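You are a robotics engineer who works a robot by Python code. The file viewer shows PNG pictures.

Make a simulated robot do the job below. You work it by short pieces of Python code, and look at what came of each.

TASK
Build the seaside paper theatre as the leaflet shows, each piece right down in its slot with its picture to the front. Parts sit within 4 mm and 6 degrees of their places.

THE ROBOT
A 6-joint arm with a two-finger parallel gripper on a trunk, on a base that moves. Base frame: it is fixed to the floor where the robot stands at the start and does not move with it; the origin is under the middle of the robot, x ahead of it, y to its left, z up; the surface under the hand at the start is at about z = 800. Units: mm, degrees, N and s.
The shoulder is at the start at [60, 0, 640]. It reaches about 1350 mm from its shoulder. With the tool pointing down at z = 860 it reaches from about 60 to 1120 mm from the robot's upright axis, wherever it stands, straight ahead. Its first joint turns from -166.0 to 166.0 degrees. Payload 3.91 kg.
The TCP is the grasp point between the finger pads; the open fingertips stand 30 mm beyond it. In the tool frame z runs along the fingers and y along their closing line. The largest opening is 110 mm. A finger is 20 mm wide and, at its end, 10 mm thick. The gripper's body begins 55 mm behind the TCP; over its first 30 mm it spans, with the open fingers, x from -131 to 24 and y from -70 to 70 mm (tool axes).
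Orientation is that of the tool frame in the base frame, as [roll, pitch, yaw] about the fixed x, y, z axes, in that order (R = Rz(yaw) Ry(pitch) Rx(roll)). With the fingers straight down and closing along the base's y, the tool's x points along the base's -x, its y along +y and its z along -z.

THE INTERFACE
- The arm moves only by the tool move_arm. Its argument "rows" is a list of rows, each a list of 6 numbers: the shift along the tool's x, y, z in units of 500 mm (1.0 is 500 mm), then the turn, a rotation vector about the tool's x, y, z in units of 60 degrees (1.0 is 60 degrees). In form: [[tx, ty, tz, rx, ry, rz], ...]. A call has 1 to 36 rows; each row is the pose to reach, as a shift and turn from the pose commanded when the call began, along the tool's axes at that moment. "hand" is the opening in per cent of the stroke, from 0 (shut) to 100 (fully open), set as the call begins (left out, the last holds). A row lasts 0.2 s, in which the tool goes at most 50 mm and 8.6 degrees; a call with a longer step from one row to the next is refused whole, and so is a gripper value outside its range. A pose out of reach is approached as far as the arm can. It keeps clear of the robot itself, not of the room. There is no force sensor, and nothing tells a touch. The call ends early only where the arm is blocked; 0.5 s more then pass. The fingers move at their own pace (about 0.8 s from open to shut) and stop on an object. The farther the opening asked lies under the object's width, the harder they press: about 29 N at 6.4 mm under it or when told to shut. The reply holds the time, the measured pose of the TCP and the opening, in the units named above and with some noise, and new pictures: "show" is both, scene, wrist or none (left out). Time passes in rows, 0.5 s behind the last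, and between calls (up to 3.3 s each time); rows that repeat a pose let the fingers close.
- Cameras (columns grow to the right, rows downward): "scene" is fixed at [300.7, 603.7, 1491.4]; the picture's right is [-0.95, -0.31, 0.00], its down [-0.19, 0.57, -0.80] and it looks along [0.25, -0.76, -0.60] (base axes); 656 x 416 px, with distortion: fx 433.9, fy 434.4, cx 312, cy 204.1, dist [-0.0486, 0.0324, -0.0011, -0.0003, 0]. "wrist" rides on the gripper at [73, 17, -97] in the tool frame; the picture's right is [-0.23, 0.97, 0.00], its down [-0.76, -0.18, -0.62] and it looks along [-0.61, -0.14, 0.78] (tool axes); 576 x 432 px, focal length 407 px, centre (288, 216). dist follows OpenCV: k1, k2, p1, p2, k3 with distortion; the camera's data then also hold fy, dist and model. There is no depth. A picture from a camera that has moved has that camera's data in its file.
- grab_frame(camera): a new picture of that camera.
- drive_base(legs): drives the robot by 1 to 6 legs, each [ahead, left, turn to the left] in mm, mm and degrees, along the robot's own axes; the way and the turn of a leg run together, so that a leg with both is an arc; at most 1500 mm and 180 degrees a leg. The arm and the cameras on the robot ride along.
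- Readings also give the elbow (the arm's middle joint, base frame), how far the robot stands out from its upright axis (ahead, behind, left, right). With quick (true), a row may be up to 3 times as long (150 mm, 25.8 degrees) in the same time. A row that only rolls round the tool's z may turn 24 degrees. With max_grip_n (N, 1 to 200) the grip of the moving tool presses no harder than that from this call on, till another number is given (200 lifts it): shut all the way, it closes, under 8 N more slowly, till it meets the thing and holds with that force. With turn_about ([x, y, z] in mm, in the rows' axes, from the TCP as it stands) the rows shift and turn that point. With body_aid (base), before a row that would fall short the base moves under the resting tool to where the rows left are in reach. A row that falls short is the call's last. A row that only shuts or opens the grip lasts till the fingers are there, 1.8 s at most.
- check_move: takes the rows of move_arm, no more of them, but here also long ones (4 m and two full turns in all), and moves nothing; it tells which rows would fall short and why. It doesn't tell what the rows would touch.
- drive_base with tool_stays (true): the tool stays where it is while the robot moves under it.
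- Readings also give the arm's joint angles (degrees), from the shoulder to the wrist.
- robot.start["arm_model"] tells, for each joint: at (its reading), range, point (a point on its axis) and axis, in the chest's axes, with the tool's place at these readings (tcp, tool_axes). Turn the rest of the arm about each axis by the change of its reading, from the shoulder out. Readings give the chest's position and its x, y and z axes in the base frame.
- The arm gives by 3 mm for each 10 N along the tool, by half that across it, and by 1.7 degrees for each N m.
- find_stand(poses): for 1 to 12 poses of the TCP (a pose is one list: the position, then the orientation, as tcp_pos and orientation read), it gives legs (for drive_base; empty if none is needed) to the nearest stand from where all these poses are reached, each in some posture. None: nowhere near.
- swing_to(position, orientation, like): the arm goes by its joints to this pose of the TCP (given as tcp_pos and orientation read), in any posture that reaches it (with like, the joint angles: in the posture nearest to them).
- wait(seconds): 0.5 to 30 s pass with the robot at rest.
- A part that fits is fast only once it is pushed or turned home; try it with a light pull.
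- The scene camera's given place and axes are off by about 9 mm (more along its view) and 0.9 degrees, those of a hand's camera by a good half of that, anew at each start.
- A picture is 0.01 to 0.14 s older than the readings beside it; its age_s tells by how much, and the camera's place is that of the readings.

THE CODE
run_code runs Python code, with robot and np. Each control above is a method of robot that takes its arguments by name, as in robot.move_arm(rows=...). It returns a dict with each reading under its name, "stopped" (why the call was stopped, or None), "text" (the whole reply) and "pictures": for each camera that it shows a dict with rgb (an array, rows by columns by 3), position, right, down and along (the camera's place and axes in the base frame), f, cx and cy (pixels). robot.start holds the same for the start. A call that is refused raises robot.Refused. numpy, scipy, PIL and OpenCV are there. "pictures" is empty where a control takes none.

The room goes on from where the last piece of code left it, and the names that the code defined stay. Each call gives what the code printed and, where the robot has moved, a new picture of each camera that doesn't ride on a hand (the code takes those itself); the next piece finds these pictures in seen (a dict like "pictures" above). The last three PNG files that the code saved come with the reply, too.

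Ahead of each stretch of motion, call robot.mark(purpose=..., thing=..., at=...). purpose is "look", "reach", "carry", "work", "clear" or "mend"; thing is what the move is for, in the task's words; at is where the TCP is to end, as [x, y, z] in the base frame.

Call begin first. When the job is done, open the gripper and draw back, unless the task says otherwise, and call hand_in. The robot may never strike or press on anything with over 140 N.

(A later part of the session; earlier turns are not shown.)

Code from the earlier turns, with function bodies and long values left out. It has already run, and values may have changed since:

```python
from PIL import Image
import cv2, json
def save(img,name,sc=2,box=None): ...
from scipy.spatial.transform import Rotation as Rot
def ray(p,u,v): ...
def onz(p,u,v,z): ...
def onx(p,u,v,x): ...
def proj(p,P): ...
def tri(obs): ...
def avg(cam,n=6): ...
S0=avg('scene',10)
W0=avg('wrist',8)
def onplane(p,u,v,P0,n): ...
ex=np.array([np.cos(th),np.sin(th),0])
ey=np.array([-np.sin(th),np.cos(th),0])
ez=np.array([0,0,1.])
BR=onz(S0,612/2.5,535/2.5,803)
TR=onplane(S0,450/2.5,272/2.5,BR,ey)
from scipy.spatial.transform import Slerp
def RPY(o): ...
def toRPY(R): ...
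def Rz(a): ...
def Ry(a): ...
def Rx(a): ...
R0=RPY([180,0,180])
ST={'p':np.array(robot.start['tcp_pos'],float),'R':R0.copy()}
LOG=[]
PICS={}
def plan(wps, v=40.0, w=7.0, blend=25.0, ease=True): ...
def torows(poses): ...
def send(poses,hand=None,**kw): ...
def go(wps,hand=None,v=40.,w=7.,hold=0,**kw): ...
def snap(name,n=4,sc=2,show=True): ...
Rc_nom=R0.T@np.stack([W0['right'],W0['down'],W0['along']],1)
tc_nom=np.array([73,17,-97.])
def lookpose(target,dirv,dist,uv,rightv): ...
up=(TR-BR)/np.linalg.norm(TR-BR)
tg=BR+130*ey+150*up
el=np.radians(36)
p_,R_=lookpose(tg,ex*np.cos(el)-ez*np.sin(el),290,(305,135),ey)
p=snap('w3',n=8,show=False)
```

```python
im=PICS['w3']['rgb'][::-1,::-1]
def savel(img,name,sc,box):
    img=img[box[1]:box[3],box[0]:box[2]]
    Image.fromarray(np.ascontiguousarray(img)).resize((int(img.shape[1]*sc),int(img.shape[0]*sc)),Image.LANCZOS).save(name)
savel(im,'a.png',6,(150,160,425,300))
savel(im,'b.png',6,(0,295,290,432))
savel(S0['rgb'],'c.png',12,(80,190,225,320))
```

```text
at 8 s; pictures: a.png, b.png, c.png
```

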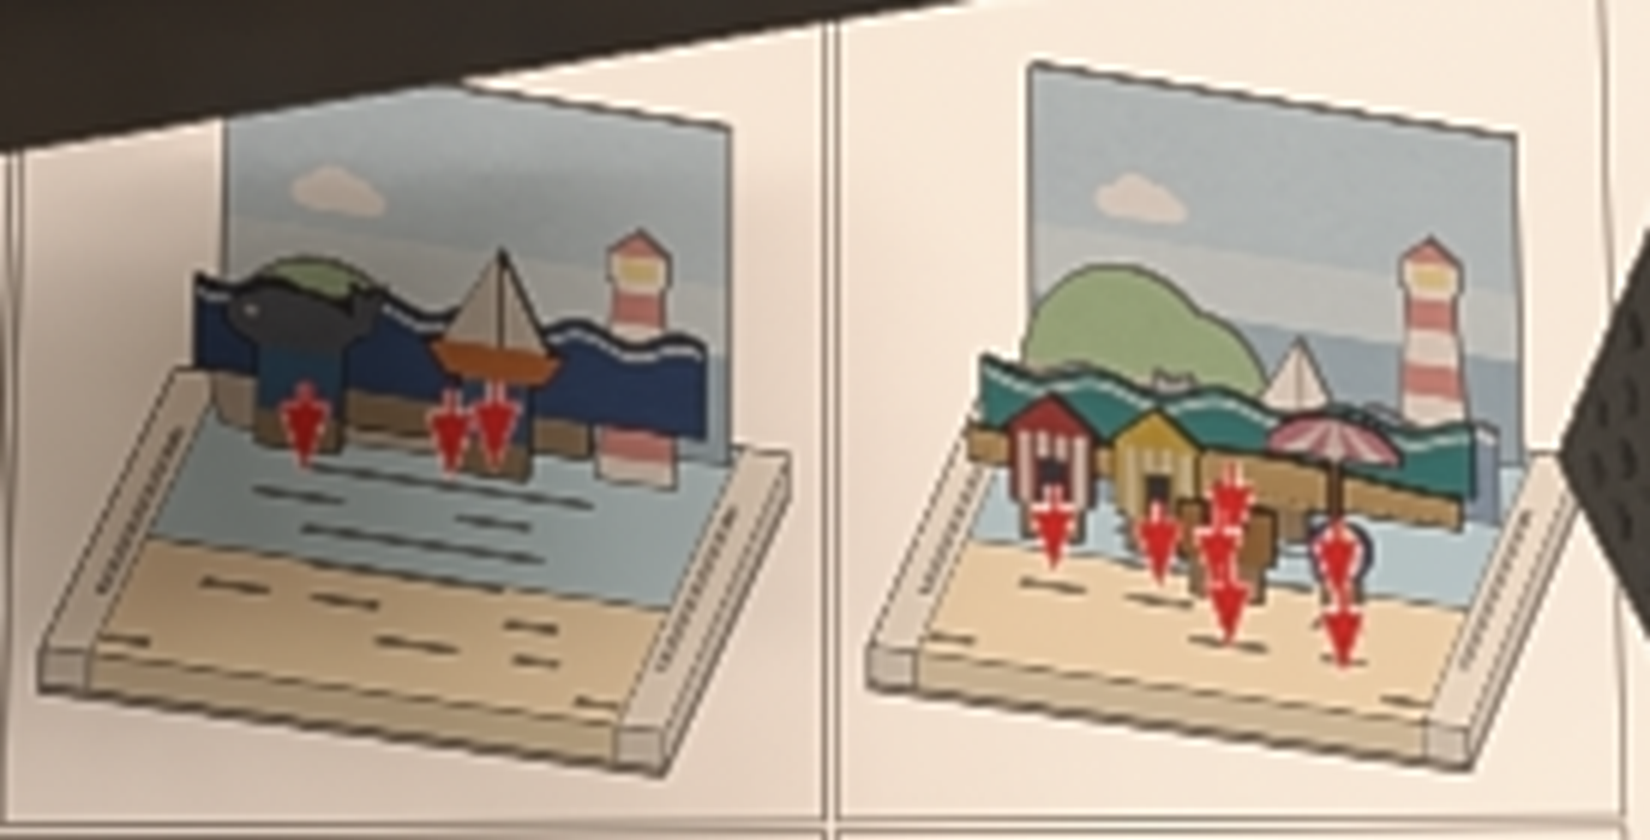

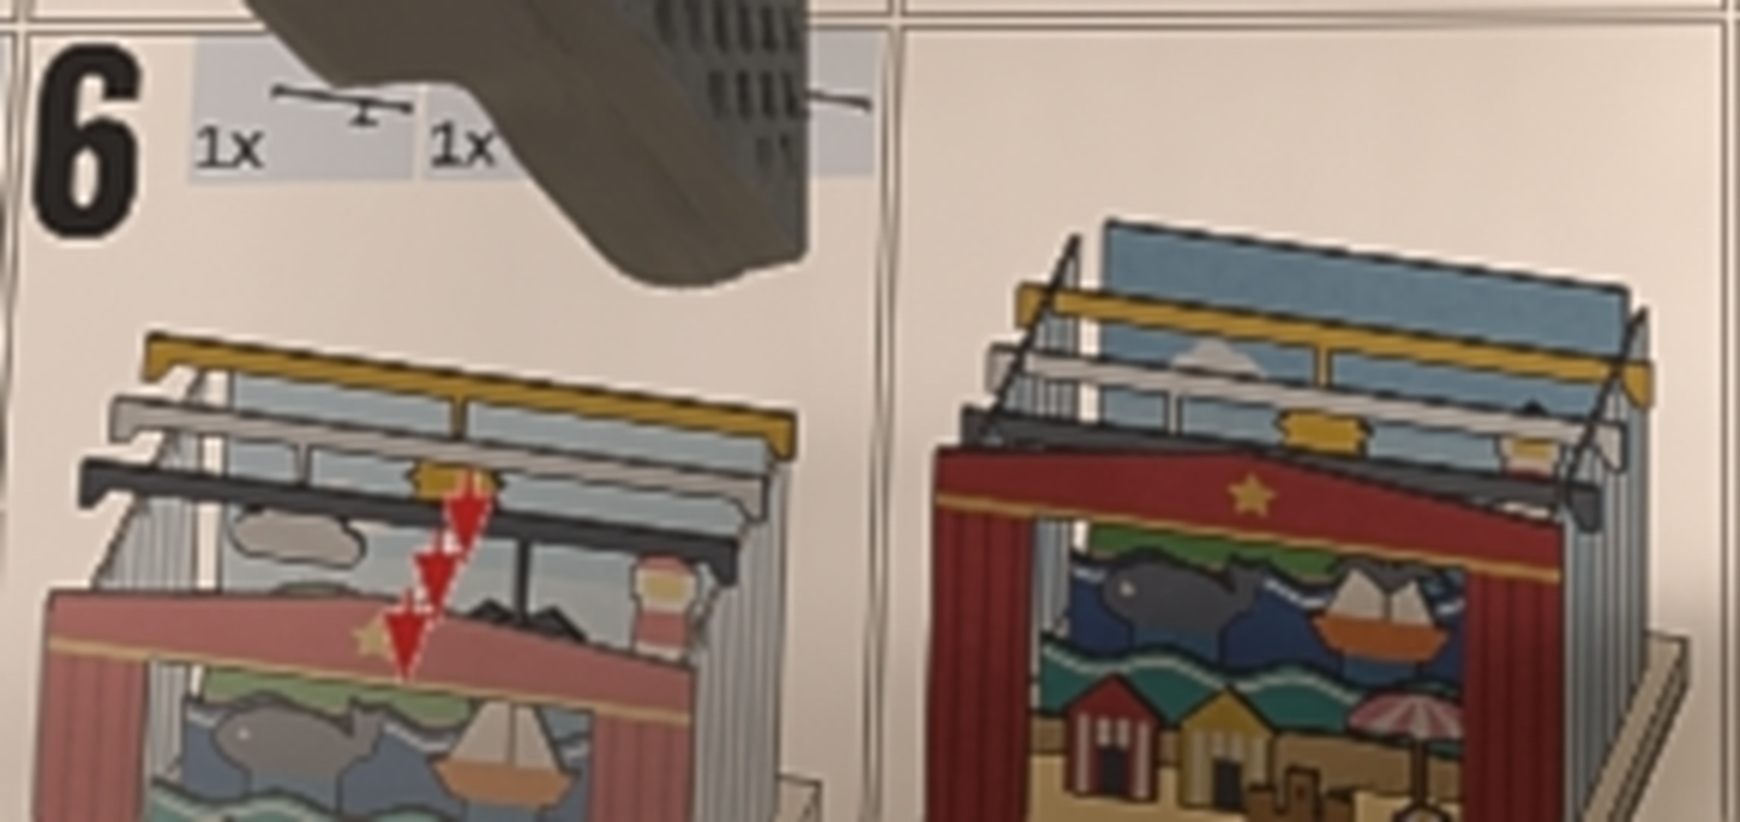

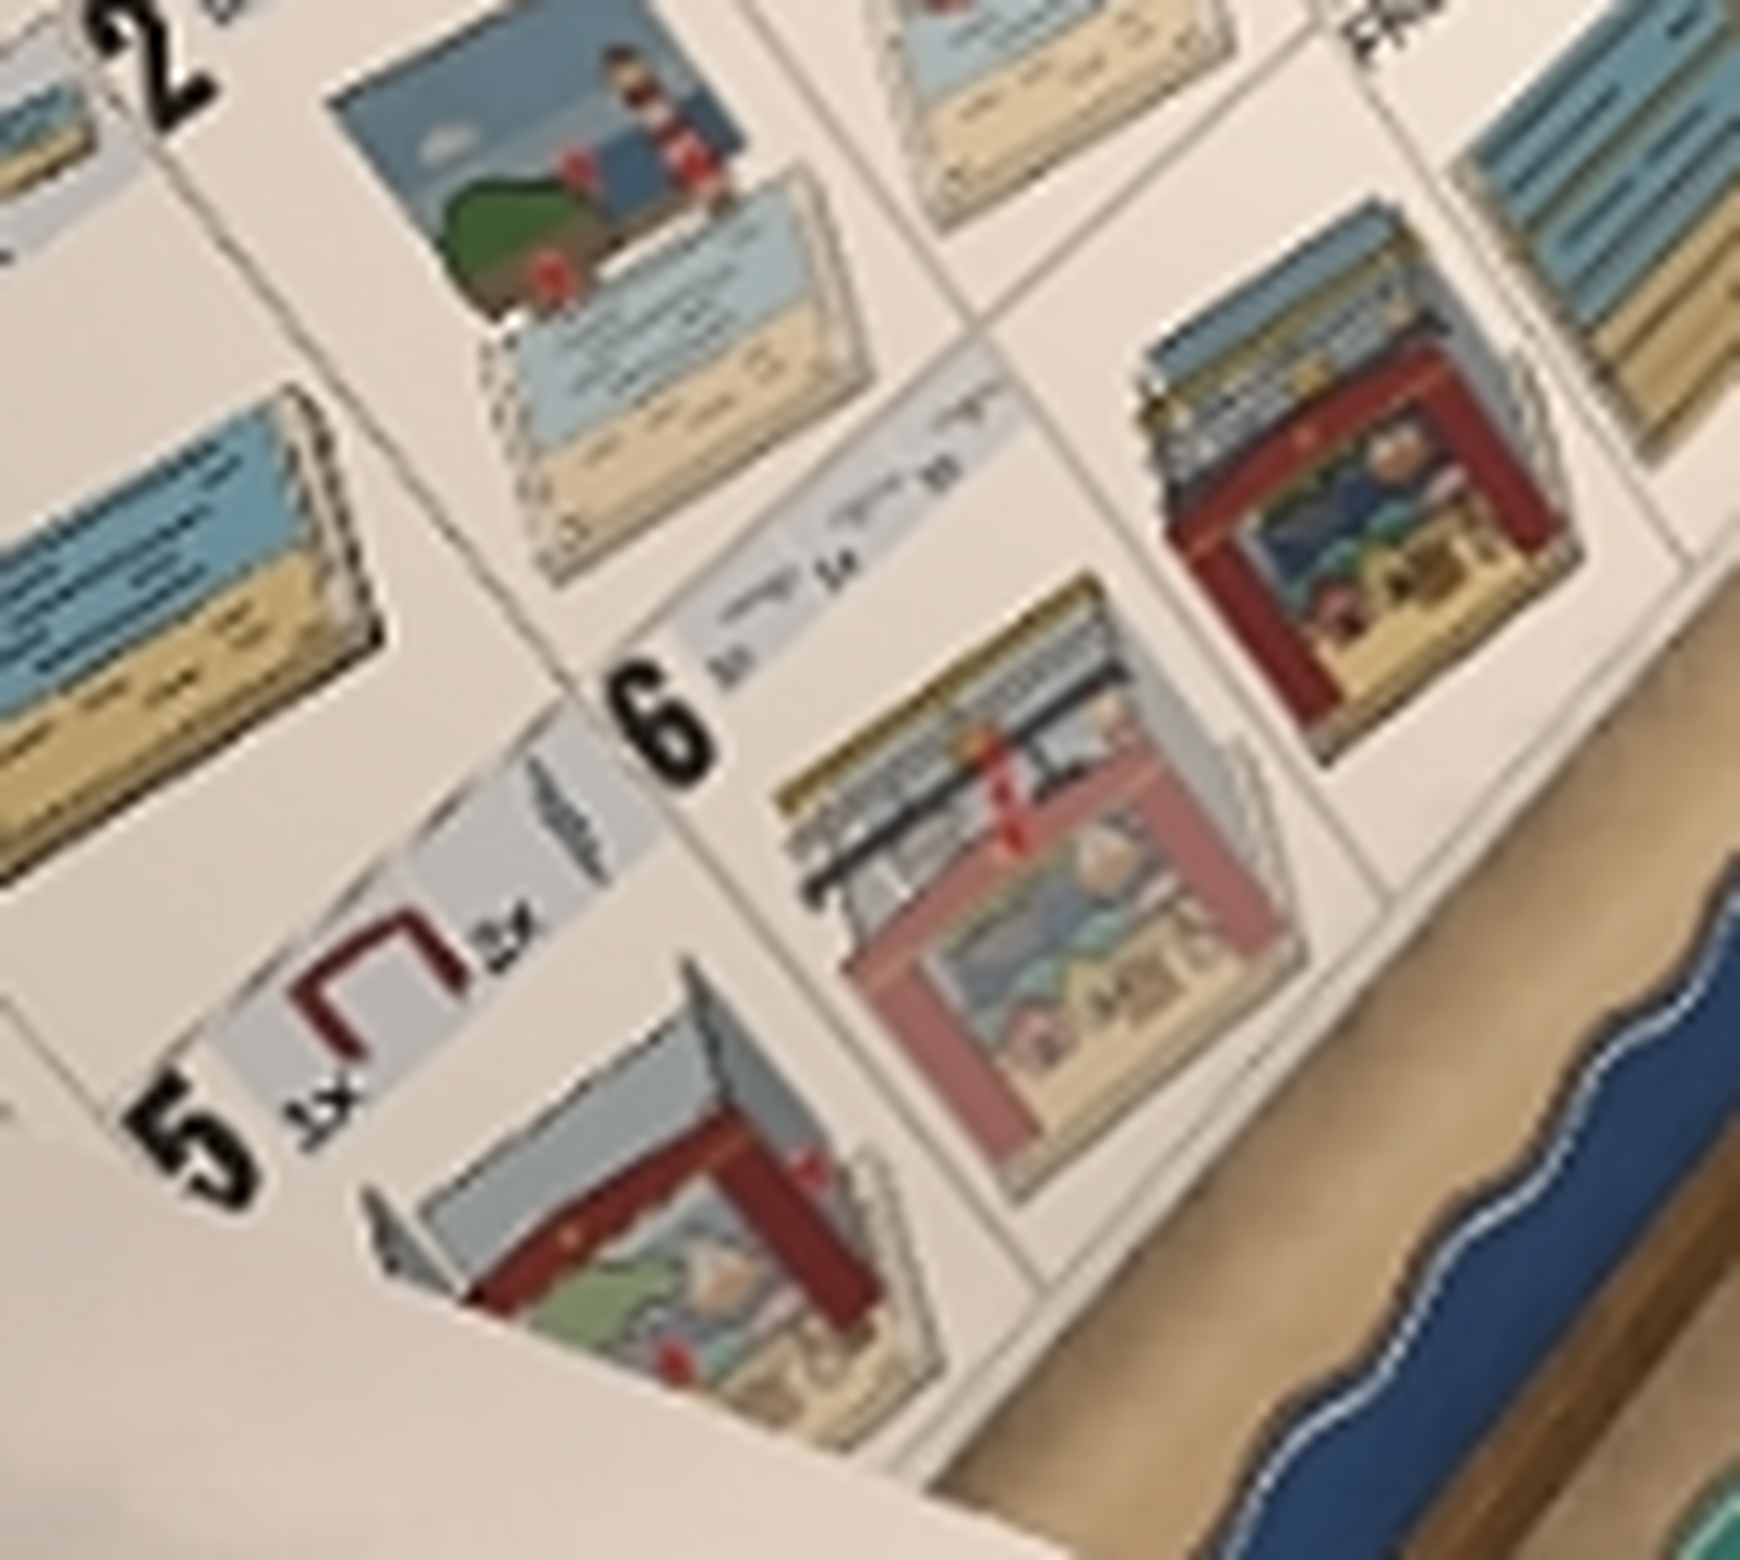

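```python
np.set_printoptions(precision=2,suppress=True,linewidth=160)
def camR(p): 
    M=np.stack([p['right'],p['down'],p['along']],1); U,_,Vt=np.linalg.svd(M); return U@Vt
for k,p in PICS.items():
    r=p['read']; Rr=RPY(r['orientation']); 
    print(k,'cam in read frame',Rr.T@(p['position']-np.array(r['tcp_pos'])),'in cmd frame',p['cmd_R'].T@(p['position']-p['cmd_p']),'world diff',p['position']-p['cmd_p']-p['cmd_R']@tc_nom,
      'rot vs read',np.degrees(Rot.from_matrix((Rr.T@camR(p))@Rc_nom.T).as_rotvec()),'rot vs cmd',np.degrees(Rot.from_matrix((p['cmd_R'].T@camR(p))@Rc_nom.T).as_rotvec()), r['robot x, y, heading'],r['chest position'])
g=robot.grab_frame(camera='wrist'); print(g.keys()); print({k:v for k,v in g['pictures']['wrist'].items() if k!='rgb'})
print(Rc_nom*100)
savel(PICS['w1']['rgb'],'a.png',5,(125,0,455,220))
savel(PICS['w1']['rgb'],'b.png',6,(0,140,200,340))
savel(PICS['w2']['rgb'],'c.png',7,(420,75,576,260))
```

```text
w0 cam in read frame [ 75.4  15.8 -97.6] in cmd frame [ 75.4  15.8 -97.6] world diff [-2.4 -1.2  0.6] rot vs read [0. 0. 0.] rot vs cmd [0. 0. 0.] [1.0, 1.2, 0.0] [61.0, -0.5, 639.1]
w1 cam in read frame [ 72.92  17.22 -98.92] in cmd frame [ 75.18  18.34 -99.6 ] world diff [-2.34  1.03  2.6 ] rot vs read [-0.01 -0.    0.15] rot vs cmd [ 0.19 -0.2   0.15] [1.0, 1.2, 0.0] [60.6, -0.3, 639.2]
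w2 cam in read frame [ 72.91  17.25 -97.53] in cmd frame [ 76.09  16.94 -98.14] world diff [-3.24 -0.37  0.48] rot vs read [ 0.03 -0.2   0.03] rot vs cmd [ 0.08 -0.1  -0.15] [1.0, 1.2, 0.0] [60.2, -0.1, 639.2]
w3 cam in read frame [ 71.95  16.04 -97.88] in cmd frame [ 74.15  18.83 -98.96] world diff [-2.06  1.79  1.03] rot vs read [0.08 0.01 0.02] rot vs cmd [ 0.03  0.13 -0.1 ] [1.0, 1.2, 0.0] [61.4, 0.2, 640.7]
dict_keys(['stopped', 'text', 'taken', 'pictures'])
{'position': array([ 579. ,  -20.1, 1106.5]), 'right': array([ 0.11,  0.99, -0.03]), 'down': array([ 0.42, -0.02,  0.91]), 'along': array([ 0.9 , -0.11, -0.42]), 'f': 406.9, 'cx': 288.0, 'cy': 216.0, 'age_s': 0.037}
[[-22.58 -76.18 -60.71]
 [ 97.42 -17.7  -14.02]
 [ -0.06 -62.31  78.22]]
at 8 s; pictures: a.png, b.png, c.png
```

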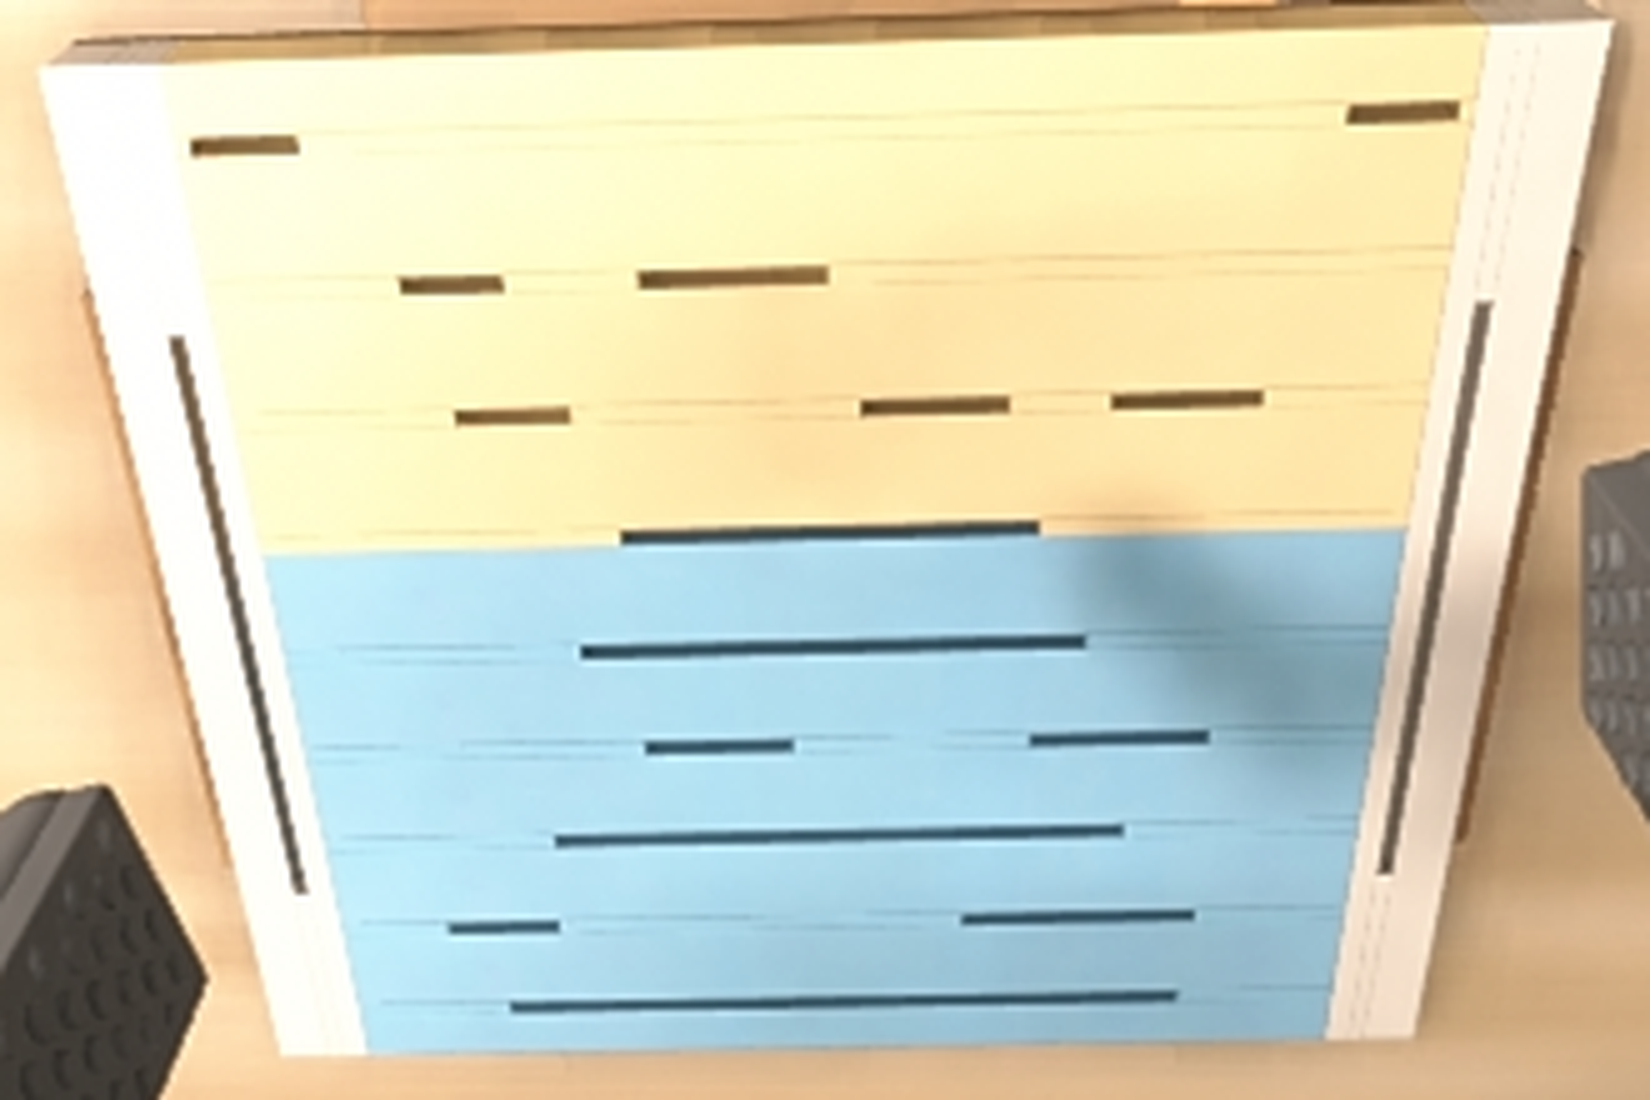

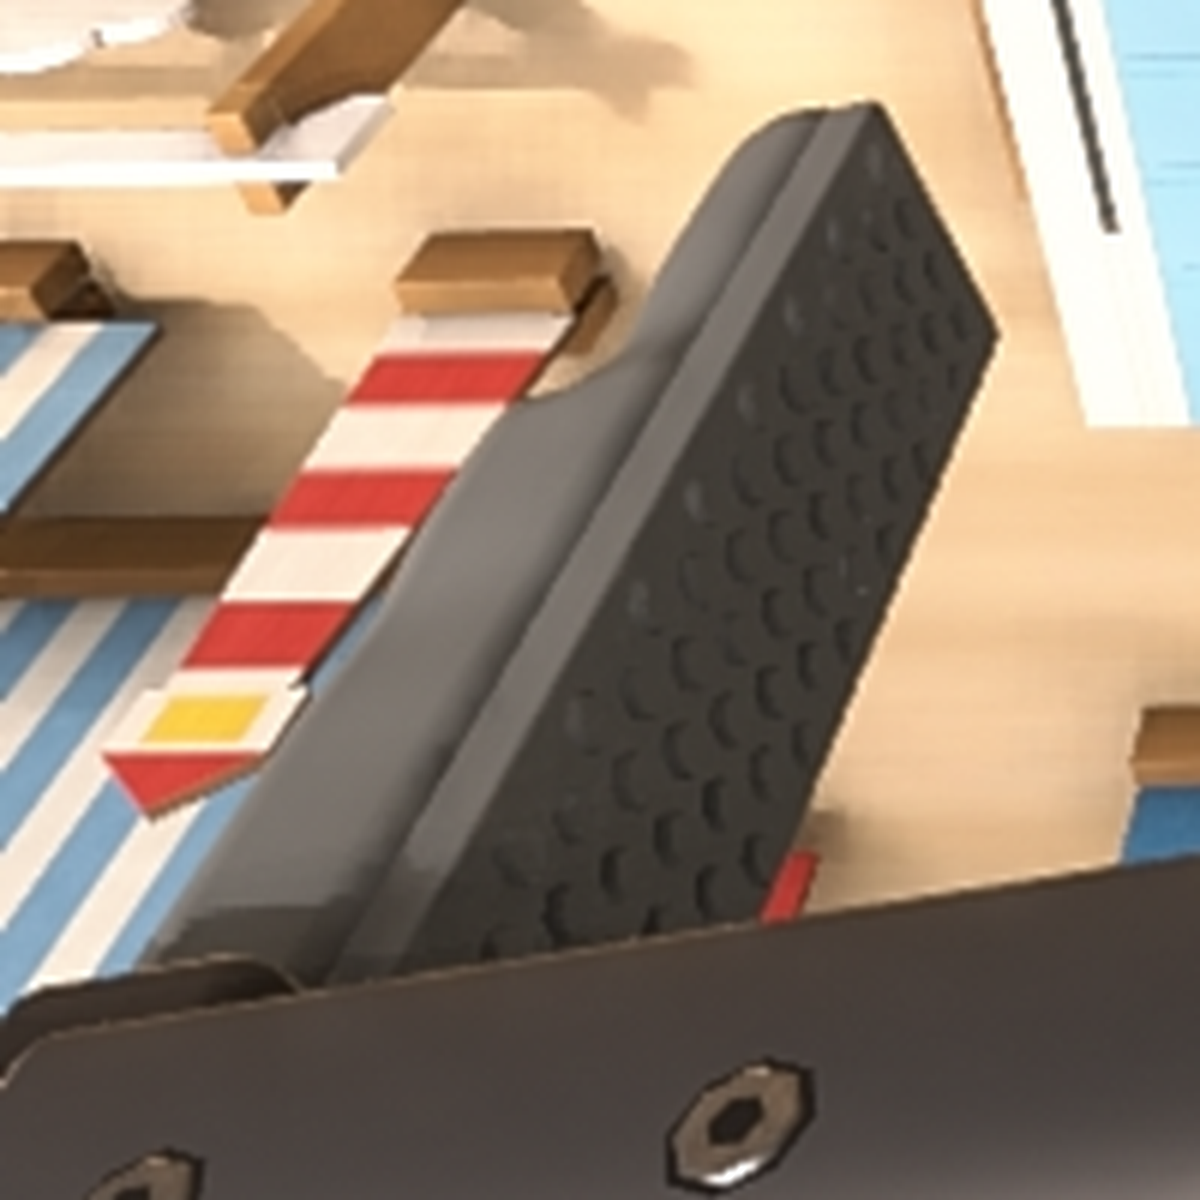

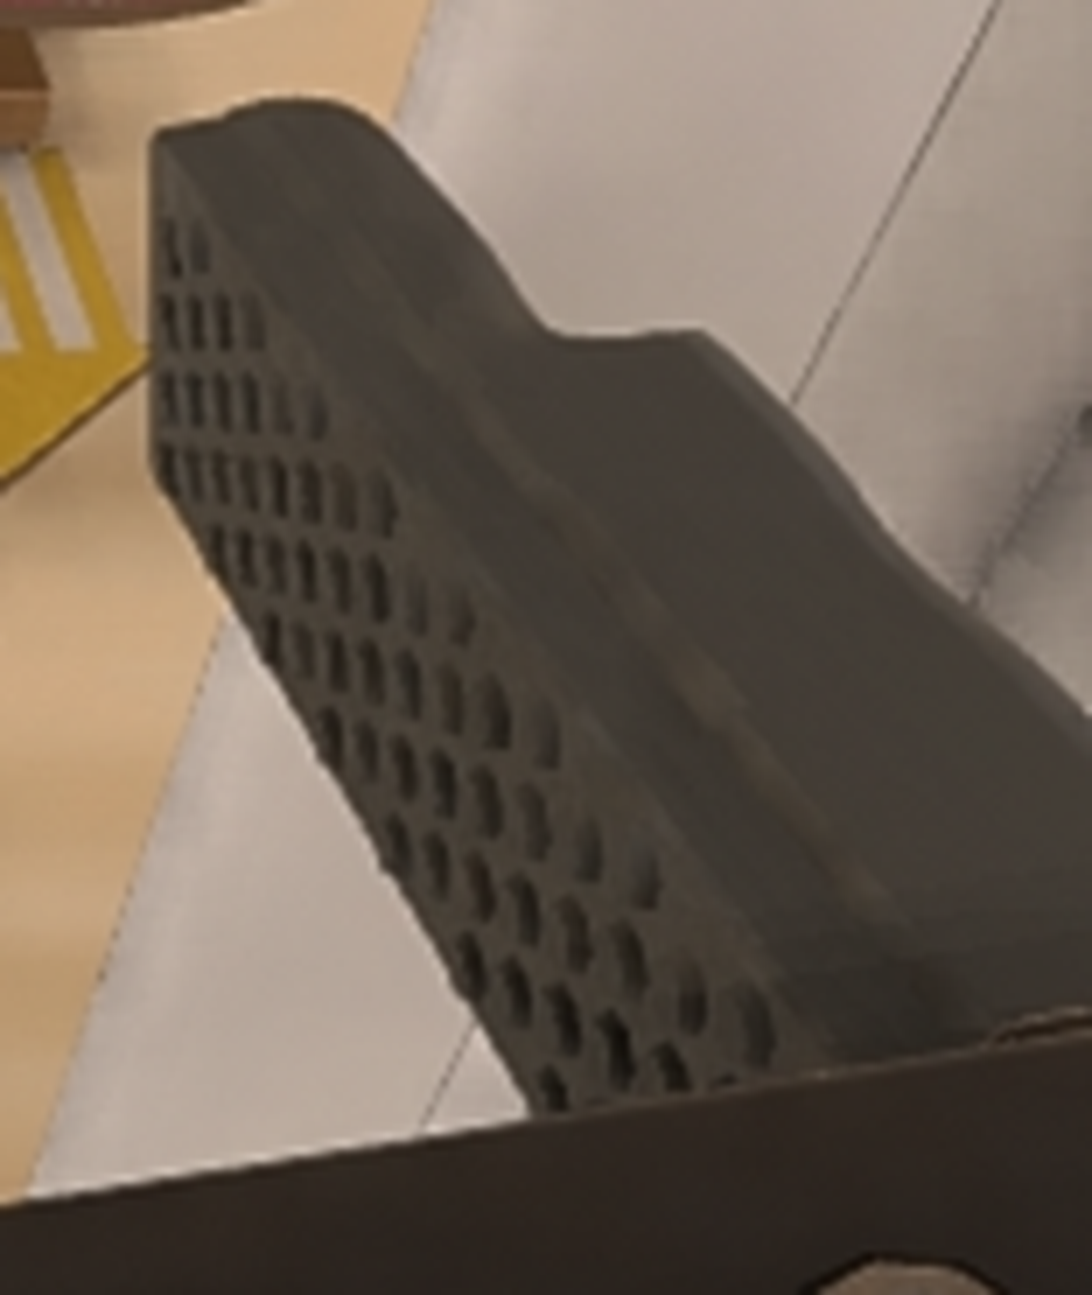

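```python
from scipy import ndimage as ndi
from scipy.optimize import least_squares
CAL={'t':tc_nom.copy(),'R':Rc_nom.copy(),'f':406.9}
def cam(p,cal=None):
    cal=cal or CAL
    if isinstance(p,str): p=PICS[p]
    if 'cmd_R' not in p: return p
    R=p['cmd_R']@cal['R']
    return {'position':p['cmd_p']+p['cmd_R']@cal['t'],'right':R[:,0],'down':R[:,1],'along':R[:,2],'f':cal['f'],'cx':cal.get('cx',287.5),'cy':cal.get('cy',215.5),'rgb':p.get('rgb')}
def toolcam(cal=None): return cam({'cmd_R':np.eye(3),'cmd_p':np.zeros(3)},cal)
def px(X,Y,sc,x0=0,y0=0): return (x0+(X+.5)/sc-.5, y0+(Y+.5)/sc-.5)
tcm=toolcam()
# finger corner pixels
fl1=px(875,100,6,0,140); fl2=px(1000,335,6,0,140); fr1=px(152,133,7,420,75); fr2=px(150,462,7,420,75)
print('pred',proj(tcm,[[10,-55,30],[-10,-55,30],[10,55,30],[-10,55,30]]),'obs',fl1,fl2,fr1,fr2)
for q in [(152,133),(300,98),(380,125),(480,245),(550,337),(700,332),(850,490),(960,600),(1090,720),(835,1068),(985,1045)]:
    print(q,onx(tcm,*px(*q,7,420,75),10))
for q in [(875,100),(790,112),(735,150),(640,340),(500,410),(370,630),(150,960),(395,975),(300,992),(20,1000)]:
    print(q,onx(tcm,*px(*q,6,0,140),10))
for q in [(0,1090),(40,1035),(600,945),(1199,857)]:
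    print('rail',q,onz(tcm,*px(*q,6,0,140),-55),onx(tcm,*px(*q,6,0,140),24))
# slots in w1
sl1={'archR':((190,148),(299,144)),'archL':((1347,115),(1459,111)),'ball':((400,286),(504,283)),'castle':((638,280),(829,274)),'parasol':((455,417),(570,414)),'hutY':((861,408),(1009,404)),'hutR':((1112,402),(1263,398)),'dune':((621,538),(1040,527)),'waveG':((581,652),(1085,641)),'boat':((645,748),(794,745)),'whale':((1030,741),(1209,737)),'waveB':((556,841),(1124,831)),'light':((449,929),(559,927)),'hill':((962,919),(1194,915)),'sky':((511,1007),(1177,996)),'wallR':((176,337),(301,893)),'wallL':((1485,301),(1385,874))}
c1=cam('w1')
E={k:[onz(c1,*px(*q,5,125,0),820) for q in v] for k,v in sl1.items()}
for k,v in E.items(): print(k,v[0],v[1],np.linalg.norm(v[1]-v[0]).round(1),np.degrees(np.arctan2(*(v[1]-v[0])[:2])).round(2))
C=[onz(c1,*px(*q,5,125,0),820) for q in [(40,66),(1613,20),(1413,1038),(282,1056)]]
print(C,[np.linalg.norm(C[i]-C[i-1]) for i in range(4)])
```

```text
pred [[133.22 164.81]
 [156.44 207.45]
 [444.92  99.  ]
 [444.41 151.73]] obs (145.41666666666666, 156.25) (166.25, 195.41666666666666) (441.2857142857143, 93.57142857142857) (441.0, 140.57142857142856)
(152, 133) [10.   55.14 34.48]
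(300, 98) [10.   62.08 34.84]
(380, 125) [10.   64.18 30.34]
(480, 245) [10.   63.79 17.36]
(550, 337) [10.   63.31  8.78]
(700, 332) [10.   68.23  6.91]
(850, 490) [10.   67.97 -5.78]
(960, 600) [ 10.    67.97 -13.43]
(1090, 720) [ 10.    68.21 -20.91]
(835, 1068) [ 10.    54.43 -34.36]
(985, 1045) [ 10.    58.45 -34.42]
(875, 100) [ 10.   -51.63  34.81]
(790, 112) [ 10.   -57.62  35.66]
(735, 150) [ 10.   -60.12  32.07]
(640, 340) [ 10.   -58.76  11.72]
(500, 410) [ 10.   -65.36   7.36]
(370, 630) [ 10.   -64.63 -10.26]
(150, 960) [ 10.   -65.11 -30.41]
(395, 975) [ 10.   -52.2  -33.61]
(300, 992) [ 10.   -56.42 -33.69]
(20, 1000) [ 10.   -70.62 -31.5 ]
rail (0, 1090) [ 29.33 -42.24 -55.  ] [ 24.   -49.48 -49.87]
rail (40, 1035) [ 31.19 -39.62 -55.  ] [ 24.   -49.35 -47.78]
rail (600, 945) [ 31.13 -22.96 -55.  ] [ 24.   -29.76 -47.85]
rail (1199, 857) [ 30.77  -6.49 -55.  ] [ 24.   -10.26 -48.26]
archR [ 416.81 -311.21  820.  ] [ 417.82 -292.71  820.  ] 18.5 3.1
archL [ 428.82 -116.84  820.  ] [429.85 -98.23 820.  ] 18.6 3.15
ball [ 442.34 -280.75  820.  ] [ 443.45 -262.43  820.  ] 18.4 3.45
castle [ 445.02 -238.9   820.  ] [ 446.95 -205.4   820.  ] 33.6 3.31
parasol [ 466.27 -275.74  820.  ] [ 467.58 -254.67  820.  ] 21.1 3.55
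hutY [ 471.17 -201.56  820.  ] [ 472.81 -174.62  820.  ] 27.0 3.49
hutR [ 474.1  -155.91  820.  ] [ 475.79 -128.52  820.  ] 27.4 3.53
dune [ 492.11 -248.9   820.  ] [ 496.95 -169.44  820.  ] 79.6 3.48
waveG [ 514.95 -260.26  820.  ] [ 521.36 -161.07  820.  ] 99.4 3.7
boat [ 537.34 -250.67  820.  ] [ 539.34 -220.31  820.  ] 30.4 3.77
whale [ 542.67 -172.35  820.  ] [ 544.97 -136.06  820.  ] 36.4 3.62
waveB [ 557.69 -272.47  820.  ] [ 565.81 -153.14  820.  ] 119.6 3.89
light [ 577.79 -299.41  820.  ] [ 579.39 -275.47  820.  ] 24.0 3.82
hill [ 585.05 -188.02  820.  ] [ 588.46 -137.9   820.  ] 50.2 3.88
sky [ 599.85 -289.78  820.  ] [ 609.99 -141.08  820.  ] 149.0 3.9
wallR [ 447.57 -322.51  820.  ] [ 565.77 -329.22  820.  ] 118.4 93.25
wallL [461.81 -90.27 820.  ] [581.48 -97.57 820.  ] 119.9 93.49
[array([ 402.21, -332.34,  820.  ]), array([418.12, -74.71, 820.  ]), array([626.6 , -87.44, 820.  ]), array([ 608.97, -344.4 ,  820.  ])] [np.float64(207.1054701949988), np.float64(258.12196491415466), np.float64(208.8653535189845), np.float64(257.56317243046897)]
at 8 s; pictures: none, as the robot has not moved
```

```python
BASE={'o':np.array([514.0,-209.7,819.]),'yaw':-3.65}
def BR_(b=None): return Rz((b or BASE)['yaw'])
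def B2W(P,b=None): b=b or BASE; return np.array(P,float)@BR_(b).T+b['o']
def W2B(P,b=None): b=b or BASE; return (np.array(P,float)-b['o'])@BR_(b)
SL={k:[W2B(v[0])*[1,1,0],W2B(v[1])*[1,1,0]] for k,v in E.items()}
def sample(c,P,img=None):
    sh=P.shape[:-1]; uv=proj(c,P.reshape(-1,3)).astype(np.float32)
    img=c['rgb'] if img is None else img
    out=cv2.remap(img.astype(np.float32),uv[:,0].reshape(sh),uv[:,1].reshape(sh),cv2.INTER_CUBIC,borderMode=cv2.BORDER_CONSTANT,borderValue=0)
    return out
def ortho(c,O,U,V,ur,vr,res=0.2):
    # columns along U, rows along V
    us=np.arange(ur[0],ur[1]+1e-6,res*np.sign(ur[1]-ur[0])); vs=np.arange(vr[0],vr[1]+1e-6*np.sign(vr[1]-vr[0]),res*np.sign(vr[1]-vr[0]))
    P=np.array(O,float)+us[None,:,None]*np.array(U,float)+vs[:,None,None]*np.array(V,float)
    return sample(c,P),us,vs
def grid(im,us,vs,step=10):
    im=np.clip(im,0,255).astype(np.uint8).copy(); ov=im.copy()
    for val in np.arange(np.ceil(us.min()/step)*step,us.max(),step):
        i=int(np.argmin(abs(us-val))); cv2.line(ov,(i,0),(i,im.shape[0]),(0,255,255) if val else (255,0,255),1)
    for val in np.arange(np.ceil(vs.min()/step)*step,vs.max(),step):
        i=int(np.argmin(abs(vs-val))); cv2.line(ov,(0,i),(im.shape[1],i),(0,255,255) if val else (255,0,255),1)
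    im=cv2.addWeighted(im,0.65,ov,0.35,0)
    for val in np.arange(np.ceil(us.min()/step)*step,us.max(),step):
        i=int(np.argmin(abs(us-val))); cv2.putText(im,'%g'%val,(i+2,12),0,0.4,(255,0,255),1)
    for val in np.arange(np.ceil(vs.min()/step)*step,vs.max(),step):
        i=int(np.argmin(abs(vs-val))); cv2.putText(im,'%g'%val,(2,i-2),0,0.4,(255,0,255),1)
    return im
def gray(a): return a.astype(np.float32)@np.array([.3,.4,.3],np.float32)
def crossing(prof,xs,i0,dirn,lev):
    i=i0
    while 0<i<len(prof)-1 and prof[i]<lev: i+=dirn
    if prof[i]<lev: return np.nan
    j=i-dirn; return xs[j]+(xs[i]-xs[j])*(lev-prof[j])/(prof[i]-prof[j]+1e-9)
def slot_end(c,A,Bp,search=7,seg=(3,15)):
    # measure the end A of dark slot A->Bp ; returns 3D point on plane, width, contrast
    U=(Bp-A); L=np.linalg.norm(U); U=U/L; V=np.cross([0,0,1.],U)
    s1=min(seg[1],L-3)
    im,us,vs=ortho(c,A,U,V,(-search-2,max(s1,search+2)+2),(-search-3,search+3),0.1); g=gray(im)
    if (im.max(2)<1).any(): return None
    off=0
    for it in range(2):
        m=(us>seg[0]+off)&(us<s1+min(off,0)+2); pr=g[:,m].mean(1); ii=np.where(abs(vs)<=search)[0]; i0=ii[np.argmin(pr[ii])]
        lo=pr[i0]; a=np.median(pr[max(0,i0-45):max(1,i0-30)]); b=np.median(pr[min(len(pr)-1,i0+30):i0+45])
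        v1=crossing(pr,vs,i0,-1,(lo+a)/2); v2=crossing(pr,vs,i0,1,(lo+b)/2); vc=(v1+v2)/2
        if np.isnan(vc): return None
        pu=g[abs(vs-vc)<0.6].mean(0); j0=np.argmin(abs(us-(search+1))); lo2=np.median(pu[m]); hi=min(a,b)
        u=crossing(pu,us,j0,-1,(lo2+hi)/2)
        if np.isnan(u): return None
        off=u
    return A+U*u+V*vc, v2-v1, hi-lo
OBS=[]  # (pic, slot, end, u, v)
def measure_slots(name,keys=None,search=7,show=True,store=True):
    c=cam(name); out=[]
    for k,(a,b) in SL.items():
        for e in (0,1):
            if keys is not None and k not in keys and (k,e) not in keys: continue
            A,Bp=B2W(SL[k][e]),B2W(SL[k][1-e]); uv=proj(c,A)[0]
            if not(4<uv[0]<c['rgb'].shape[1]-4 and 4<uv[1]<c['rgb'].shape[0]-4): continue
            r=slot_end(c,A,Bp,search)
            if r is None: continue
            P,wd,ct=r
            if not(1.8<wd<4.8 and ct>35): continue
            uv=proj(c,P)[0]; out.append((name,k,e,*uv))
            if show: print(k,e,'d',(W2B(P)-SL[k][e])[:2],'w %.2f c %.0f'%(wd,ct),uv)
    if store:
        OBS[:]=[o for o in OBS if o[0]!=name]+out
    return out
for nme in ('w1','w0','w2'):
    print(nme); measure_slots(nme)
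```

```text
w1
archR 0 d [ 0.12 -0.33] w 2.84 c 150 [162.56  29.05]
archR 1 d [ 0.1  -0.52] w 2.80 c 153 [184.07  28.24]
archL 0 d [0.15 0.16] w 3.04 c 139 [393.94  22.48]
archL 1 d [0.15 0.19] w 3.04 c 138 [416.31  21.68]
ball 0 d [ 0.34 -0.34] w 2.96 c 151 [204.48  56.84]
ball 1 d [ 0.33 -0.39] w 2.94 c 154 [225.16  56.24]
castle 0 d [ 0.33 -0.12] w 2.89 c 141 [252.19  55.63]
castle 1 d [ 0.34 -0.3 ] w 2.89 c 126 [290.08  54.44]
parasol 0 d [ 0.57 -0.33] w 2.72 c 141 [215.49  83.2 ]
parasol 1 d [ 0.57 -0.25] w 2.74 c 138 [238.51  82.61]
hutY 0 d [ 0.36 -0.18] w 2.78 c 140 [296.61  81.18]
hutY 1 d [0.39 0.08] w 2.93 c 142 [326.41  80.41]
hutR 0 d [ 0.31 -0.09] w 2.92 c 150 [346.77  79.93]
hutR 1 d [0.32 0.13] w 2.97 c 147 [377.13  79.13]
dune 0 d [ 0.38 -0.22] w 2.73 c 151 [248.7  107.14]
dune 1 d [ 0.46 -0.14] w 2.80 c 144 [332.36 105.01]
waveG 0 d [ 0.58 -0.31] w 2.82 c 152 [240.65 130.06]
waveG 1 d [0.51 0.23] w 2.80 c 140 [341.72 127.79]
boat 0 d [ 0.57 -0.16] w 2.91 c 142 [253.56 149.19]
boat 1 d [ 0.62 -0.25] w 2.85 c 141 [283.2  148.63]
whale 0 d [ 0.36 -0.07] w 2.74 c 136 [330.45 147.6 ]
whale 1 d [0.41 0.12] w 2.93 c 120 [366.34 146.84]
waveB 0 d [ 0.57 -0.47] w 2.71 c 142 [235.52 167.74]
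waveB 1 d [ 0.44 -0.06] w 2.85 c 140 [349.21 165.63]
light 0 d [ 0.48 -0.37] w 3.00 c 143 [214.26 185.23]
light 1 d [ 0.48 -0.15] w 3.02 c 143 [236.41 184.82]
hill 0 d [ 0.67 -0.07] w 2.87 c 123 [316.89 183.37]
hill 1 d [0.62 0.2 ] w 2.81 c 118 [363.41 182.52]
sky 0 d [ 0.81 -0.46] w 3.06 c 139 [226.6  201.03]
sky 1 d [0.74 0.09] w 3.13 c 113 [359.91 198.77]
wallR 0 d [ 0.22 -0.39] w 2.64 c 167 [159.71  66.87]
wallR 1 d [ 0.74 -0.38] w 2.61 c 174 [184.78 178.25]
wallL 0 d [0.5  0.04] w 2.96 c 142 [421.27  60.  ]
wallL 1 d [0.55 0.1 ] w 2.92 c 132 [401.42 174.29]
w0
boat 0 d [ 3.3  -0.12] w 3.07 c 128 [383.25  34.41]
boat 1 d [3.28 0.21] w 3.08 c 127 [418.05  28.49]
whale 0 d [2.9  0.98] w 3.06 c 131 [474.54  18.67]
waveB 0 d [ 3.68 -0.81] w 3.00 c 129 [360.94  62.86]
waveB 1 d [3.2  1.22] w 3.01 c 134 [495.37  40.67]
light 0 d [ 4.01 -1.13] w 2.97 c 123 [335.52  89.89]
light 1 d [ 4.01 -0.61] w 2.99 c 123 [360.68  85.94]
hill 0 d [3.85 0.85] w 3.00 c 126 [454.79  70.83]
hill 1 d [3.74 1.87] w 2.95 c 122 [510.95  61.96]
sky 0 d [ 4.68 -1.06] w 2.88 c 114 [348.47 109.13]
sky 1 d [4.22 1.76] w 2.89 c 126 [504.92  85.17]
wallR 1 d [ 4.22 -1.46] w 2.51 c 213 [302.91  85.16]
wallL 1 d [3.37 2.18] w 2.85 c 158 [558.61  43.79]
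w2
hill 1 d [4.78 1.34] w 2.95 c 122 [ 45.88 207.68]
sky 1 d [4.91 1.43] w 2.94 c 118 [ 54.68 220.75]
wallL 1 d [4.88 0.6 ] w 2.47 c 190 [ 78.29 199.95]
at 8 s; pictures: none, as the robot has not moved
```

```python
keys=list(SL.keys())
FING=[((10,-55,30),fl1),((-10,-55,30),fl2),((10,55,30),fr1),((-10,55,30),fr2)]
def slot_from(par):
    out={}
    for i,k in enumerate(keys):
        a,c,L=par[3*i:3*i+3]
        out[k]=[np.array([c-L/2,a,0]),np.array([c+L/2,a,0])] if k.startswith('wall') else [np.array([a,c-L/2,0]),np.array([a,c+L/2,0])]
    return out
def slot_par():
    o=[]
    for k in keys:
        a,b=SL[k]; m=(a+b)/2
        o+= [m[1],m[0],b[0]-a[0]] if k.startswith('wall') else [m[0],m[1],b[1]-a[1]]
    return np.array(o)
def BA(sp=0.5,sr=0.08,fw=3.,fixslots=False,verbose=True,apply=True,names=None,extra=None):
    names=names or sorted(set(o[0] for o in OBS)); s0=slot_par()
    byn={n:[o for o in OBS if o[0]==n] for n in names}
    def unpack(x):
        cal={'t':tc_nom+x[:3],'R':Rot.from_rotvec(np.radians(x[3:6])).as_matrix()@Rc_nom,'f':406.9*(1+x[6]/100)}
        b={'o':x[7:10],'yaw':x[10]}
        sl=slot_from(x[11:11+len(s0)]); d=x[11+len(s0):].reshape(-1,6)
        return cal,b,sl,d
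    def res(x):
        cal,b,sl,d=unpack(x); r=[x[:3]/4,x[3:6]/0.5,[x[6]/0.05]]
        for i,n in enumerate(names):
            p=PICS[n]; c=cam({'cmd_p':p['cmd_p']+d[i,:3],'cmd_R':Rot.from_rotvec(np.radians(d[i,3:])).as_matrix()@p['cmd_R']},cal)
            P=B2W(np.array([sl[o[1]][o[2]] for o in byn[n]]),b); uv=np.array([o[3:5] for o in byn[n]])
            r+=[((proj(c,P)-uv)/0.2).ravel(),d[i,:3]/sp,d[i,3:]/sr]
        r.append(((proj(toolcam(cal),[f[0] for f in FING])-np.array([f[1] for f in FING]))/fw).ravel())
        s=x[11:11+len(s0)]
        r.append((s-s0)/(0.01 if fixslots else 20))
        r.append([(sl['wallL'][0][1]+sl['wallR'][0][1])/0.01,(sl['dune'][0][0]-SL['dune'][0][0])/0.01])
        if extra: r.append(extra(cal,b,sl))
        return np.concatenate(r)
    x0=np.concatenate([CAL['t']-tc_nom,np.degrees(Rot.from_matrix(CAL['R']@Rc_nom.T).as_rotvec()),[0],BASE['o'],[BASE['yaw']],s0,np.zeros(6*len(names))])
    R=least_squares(res,x0,loss='soft_l1',f_scale=2.0,x_scale='jac'); cal,b,sl,d=unpack(R.x)
    sd=np.sqrt(np.diag(np.linalg.inv(R.jac.T@R.jac)))
    if verbose:
        print('cost',R.cost,'n',len(R.fun)); print('dt',R.x[:3],'drot',R.x[3:6],'f',R.x[6],'sd',sd[:7]); print('base',b,'sd',sd[7:11])
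        for i,n in enumerate(names): print(n,d[i])
        print('fing',proj(toolcam(cal),[f[0] for f in FING])-np.array([f[1] for f in FING]))
        if not fixslots:
            for i,k in enumerate(keys): print(k,R.x[11+3*i:14+3*i])
    if apply: CAL.update(cal); BASE.update(b); SL.update(sl)
    return cal,b,sl,d
_=BA()
```

```text
cost 9.155390831924134 n 186
dt [ 1.59  0.93 -8.01] drot [ 0.72 -0.16  0.34] f -0.0020636820291753937 sd [1.   0.69 1.4  0.12 0.21 0.15 0.05]
base {'o': array([ 515.22, -215.45,  828.49]), 'yaw': np.float64(-3.70403335894934)} sd [1.22 0.92 1.63 0.15]
w0 [-0.3   0.01 -0.46 -0.02  0.06  0.01]
w1 [ 0.43 -0.04  0.84 -0.02 -0.11 -0.01]
w2 [-0.11  0.03 -0.23  0.03  0.03 -0.  ]
fing [[-0.4  -0.89]
 [ 0.33  1.12]
 [ 0.22 -1.58]
 [ 0.58  2.31]]
archR [-91.24 -97.69  18.41]
archL [-91.13  97.68  18.57]
ball [-67.25 -65.69  18.38]
castle [-67.24 -15.85  33.41]
parasol [-43.32 -57.83  21.28]
hutY [-43.31  19.84  27.24]
hutR [-43.3   65.79  27.56]
dune [-19.35  -0.06  79.79]
waveG [  4.57  -0.07 100.12]
boat [ 26.47 -23.82  30.45]
whale [26.45 57.94 36.5 ]
waveB [ 48.42   0.05 120.3 ]
light [ 70.4  -73.78  24.39]
hill [70.35 51.82 50.48]
sky [ 92.34   0.01 150.16]
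wallR [-116.65    0.51  120.  ]
wallL [116.65   0.59 120.12]
at 8 s; pictures: none, as the robot has not moved
```

```python
def crop(p,name,sc,box,step=10):
    img=(PICS[p] if isinstance(p,str) else p)['rgb'][box[1]:box[3],box[0]:box[2]]
    im=np.array(Image.fromarray(np.ascontiguousarray(img)).resize((int(img.shape[1]*sc),int(img.shape[0]*sc)),Image.BICUBIC))
    if name: Image.fromarray(im).save(name)
    return im
crop('w0','a.png',6,(150,90,420,290))
crop('w2','b.png',5,(140,0,490,200))
crop('w1','c.png',6,(40,160,330,300))
```

```text
at 8 s; pictures: a.png, b.png, c.png
```

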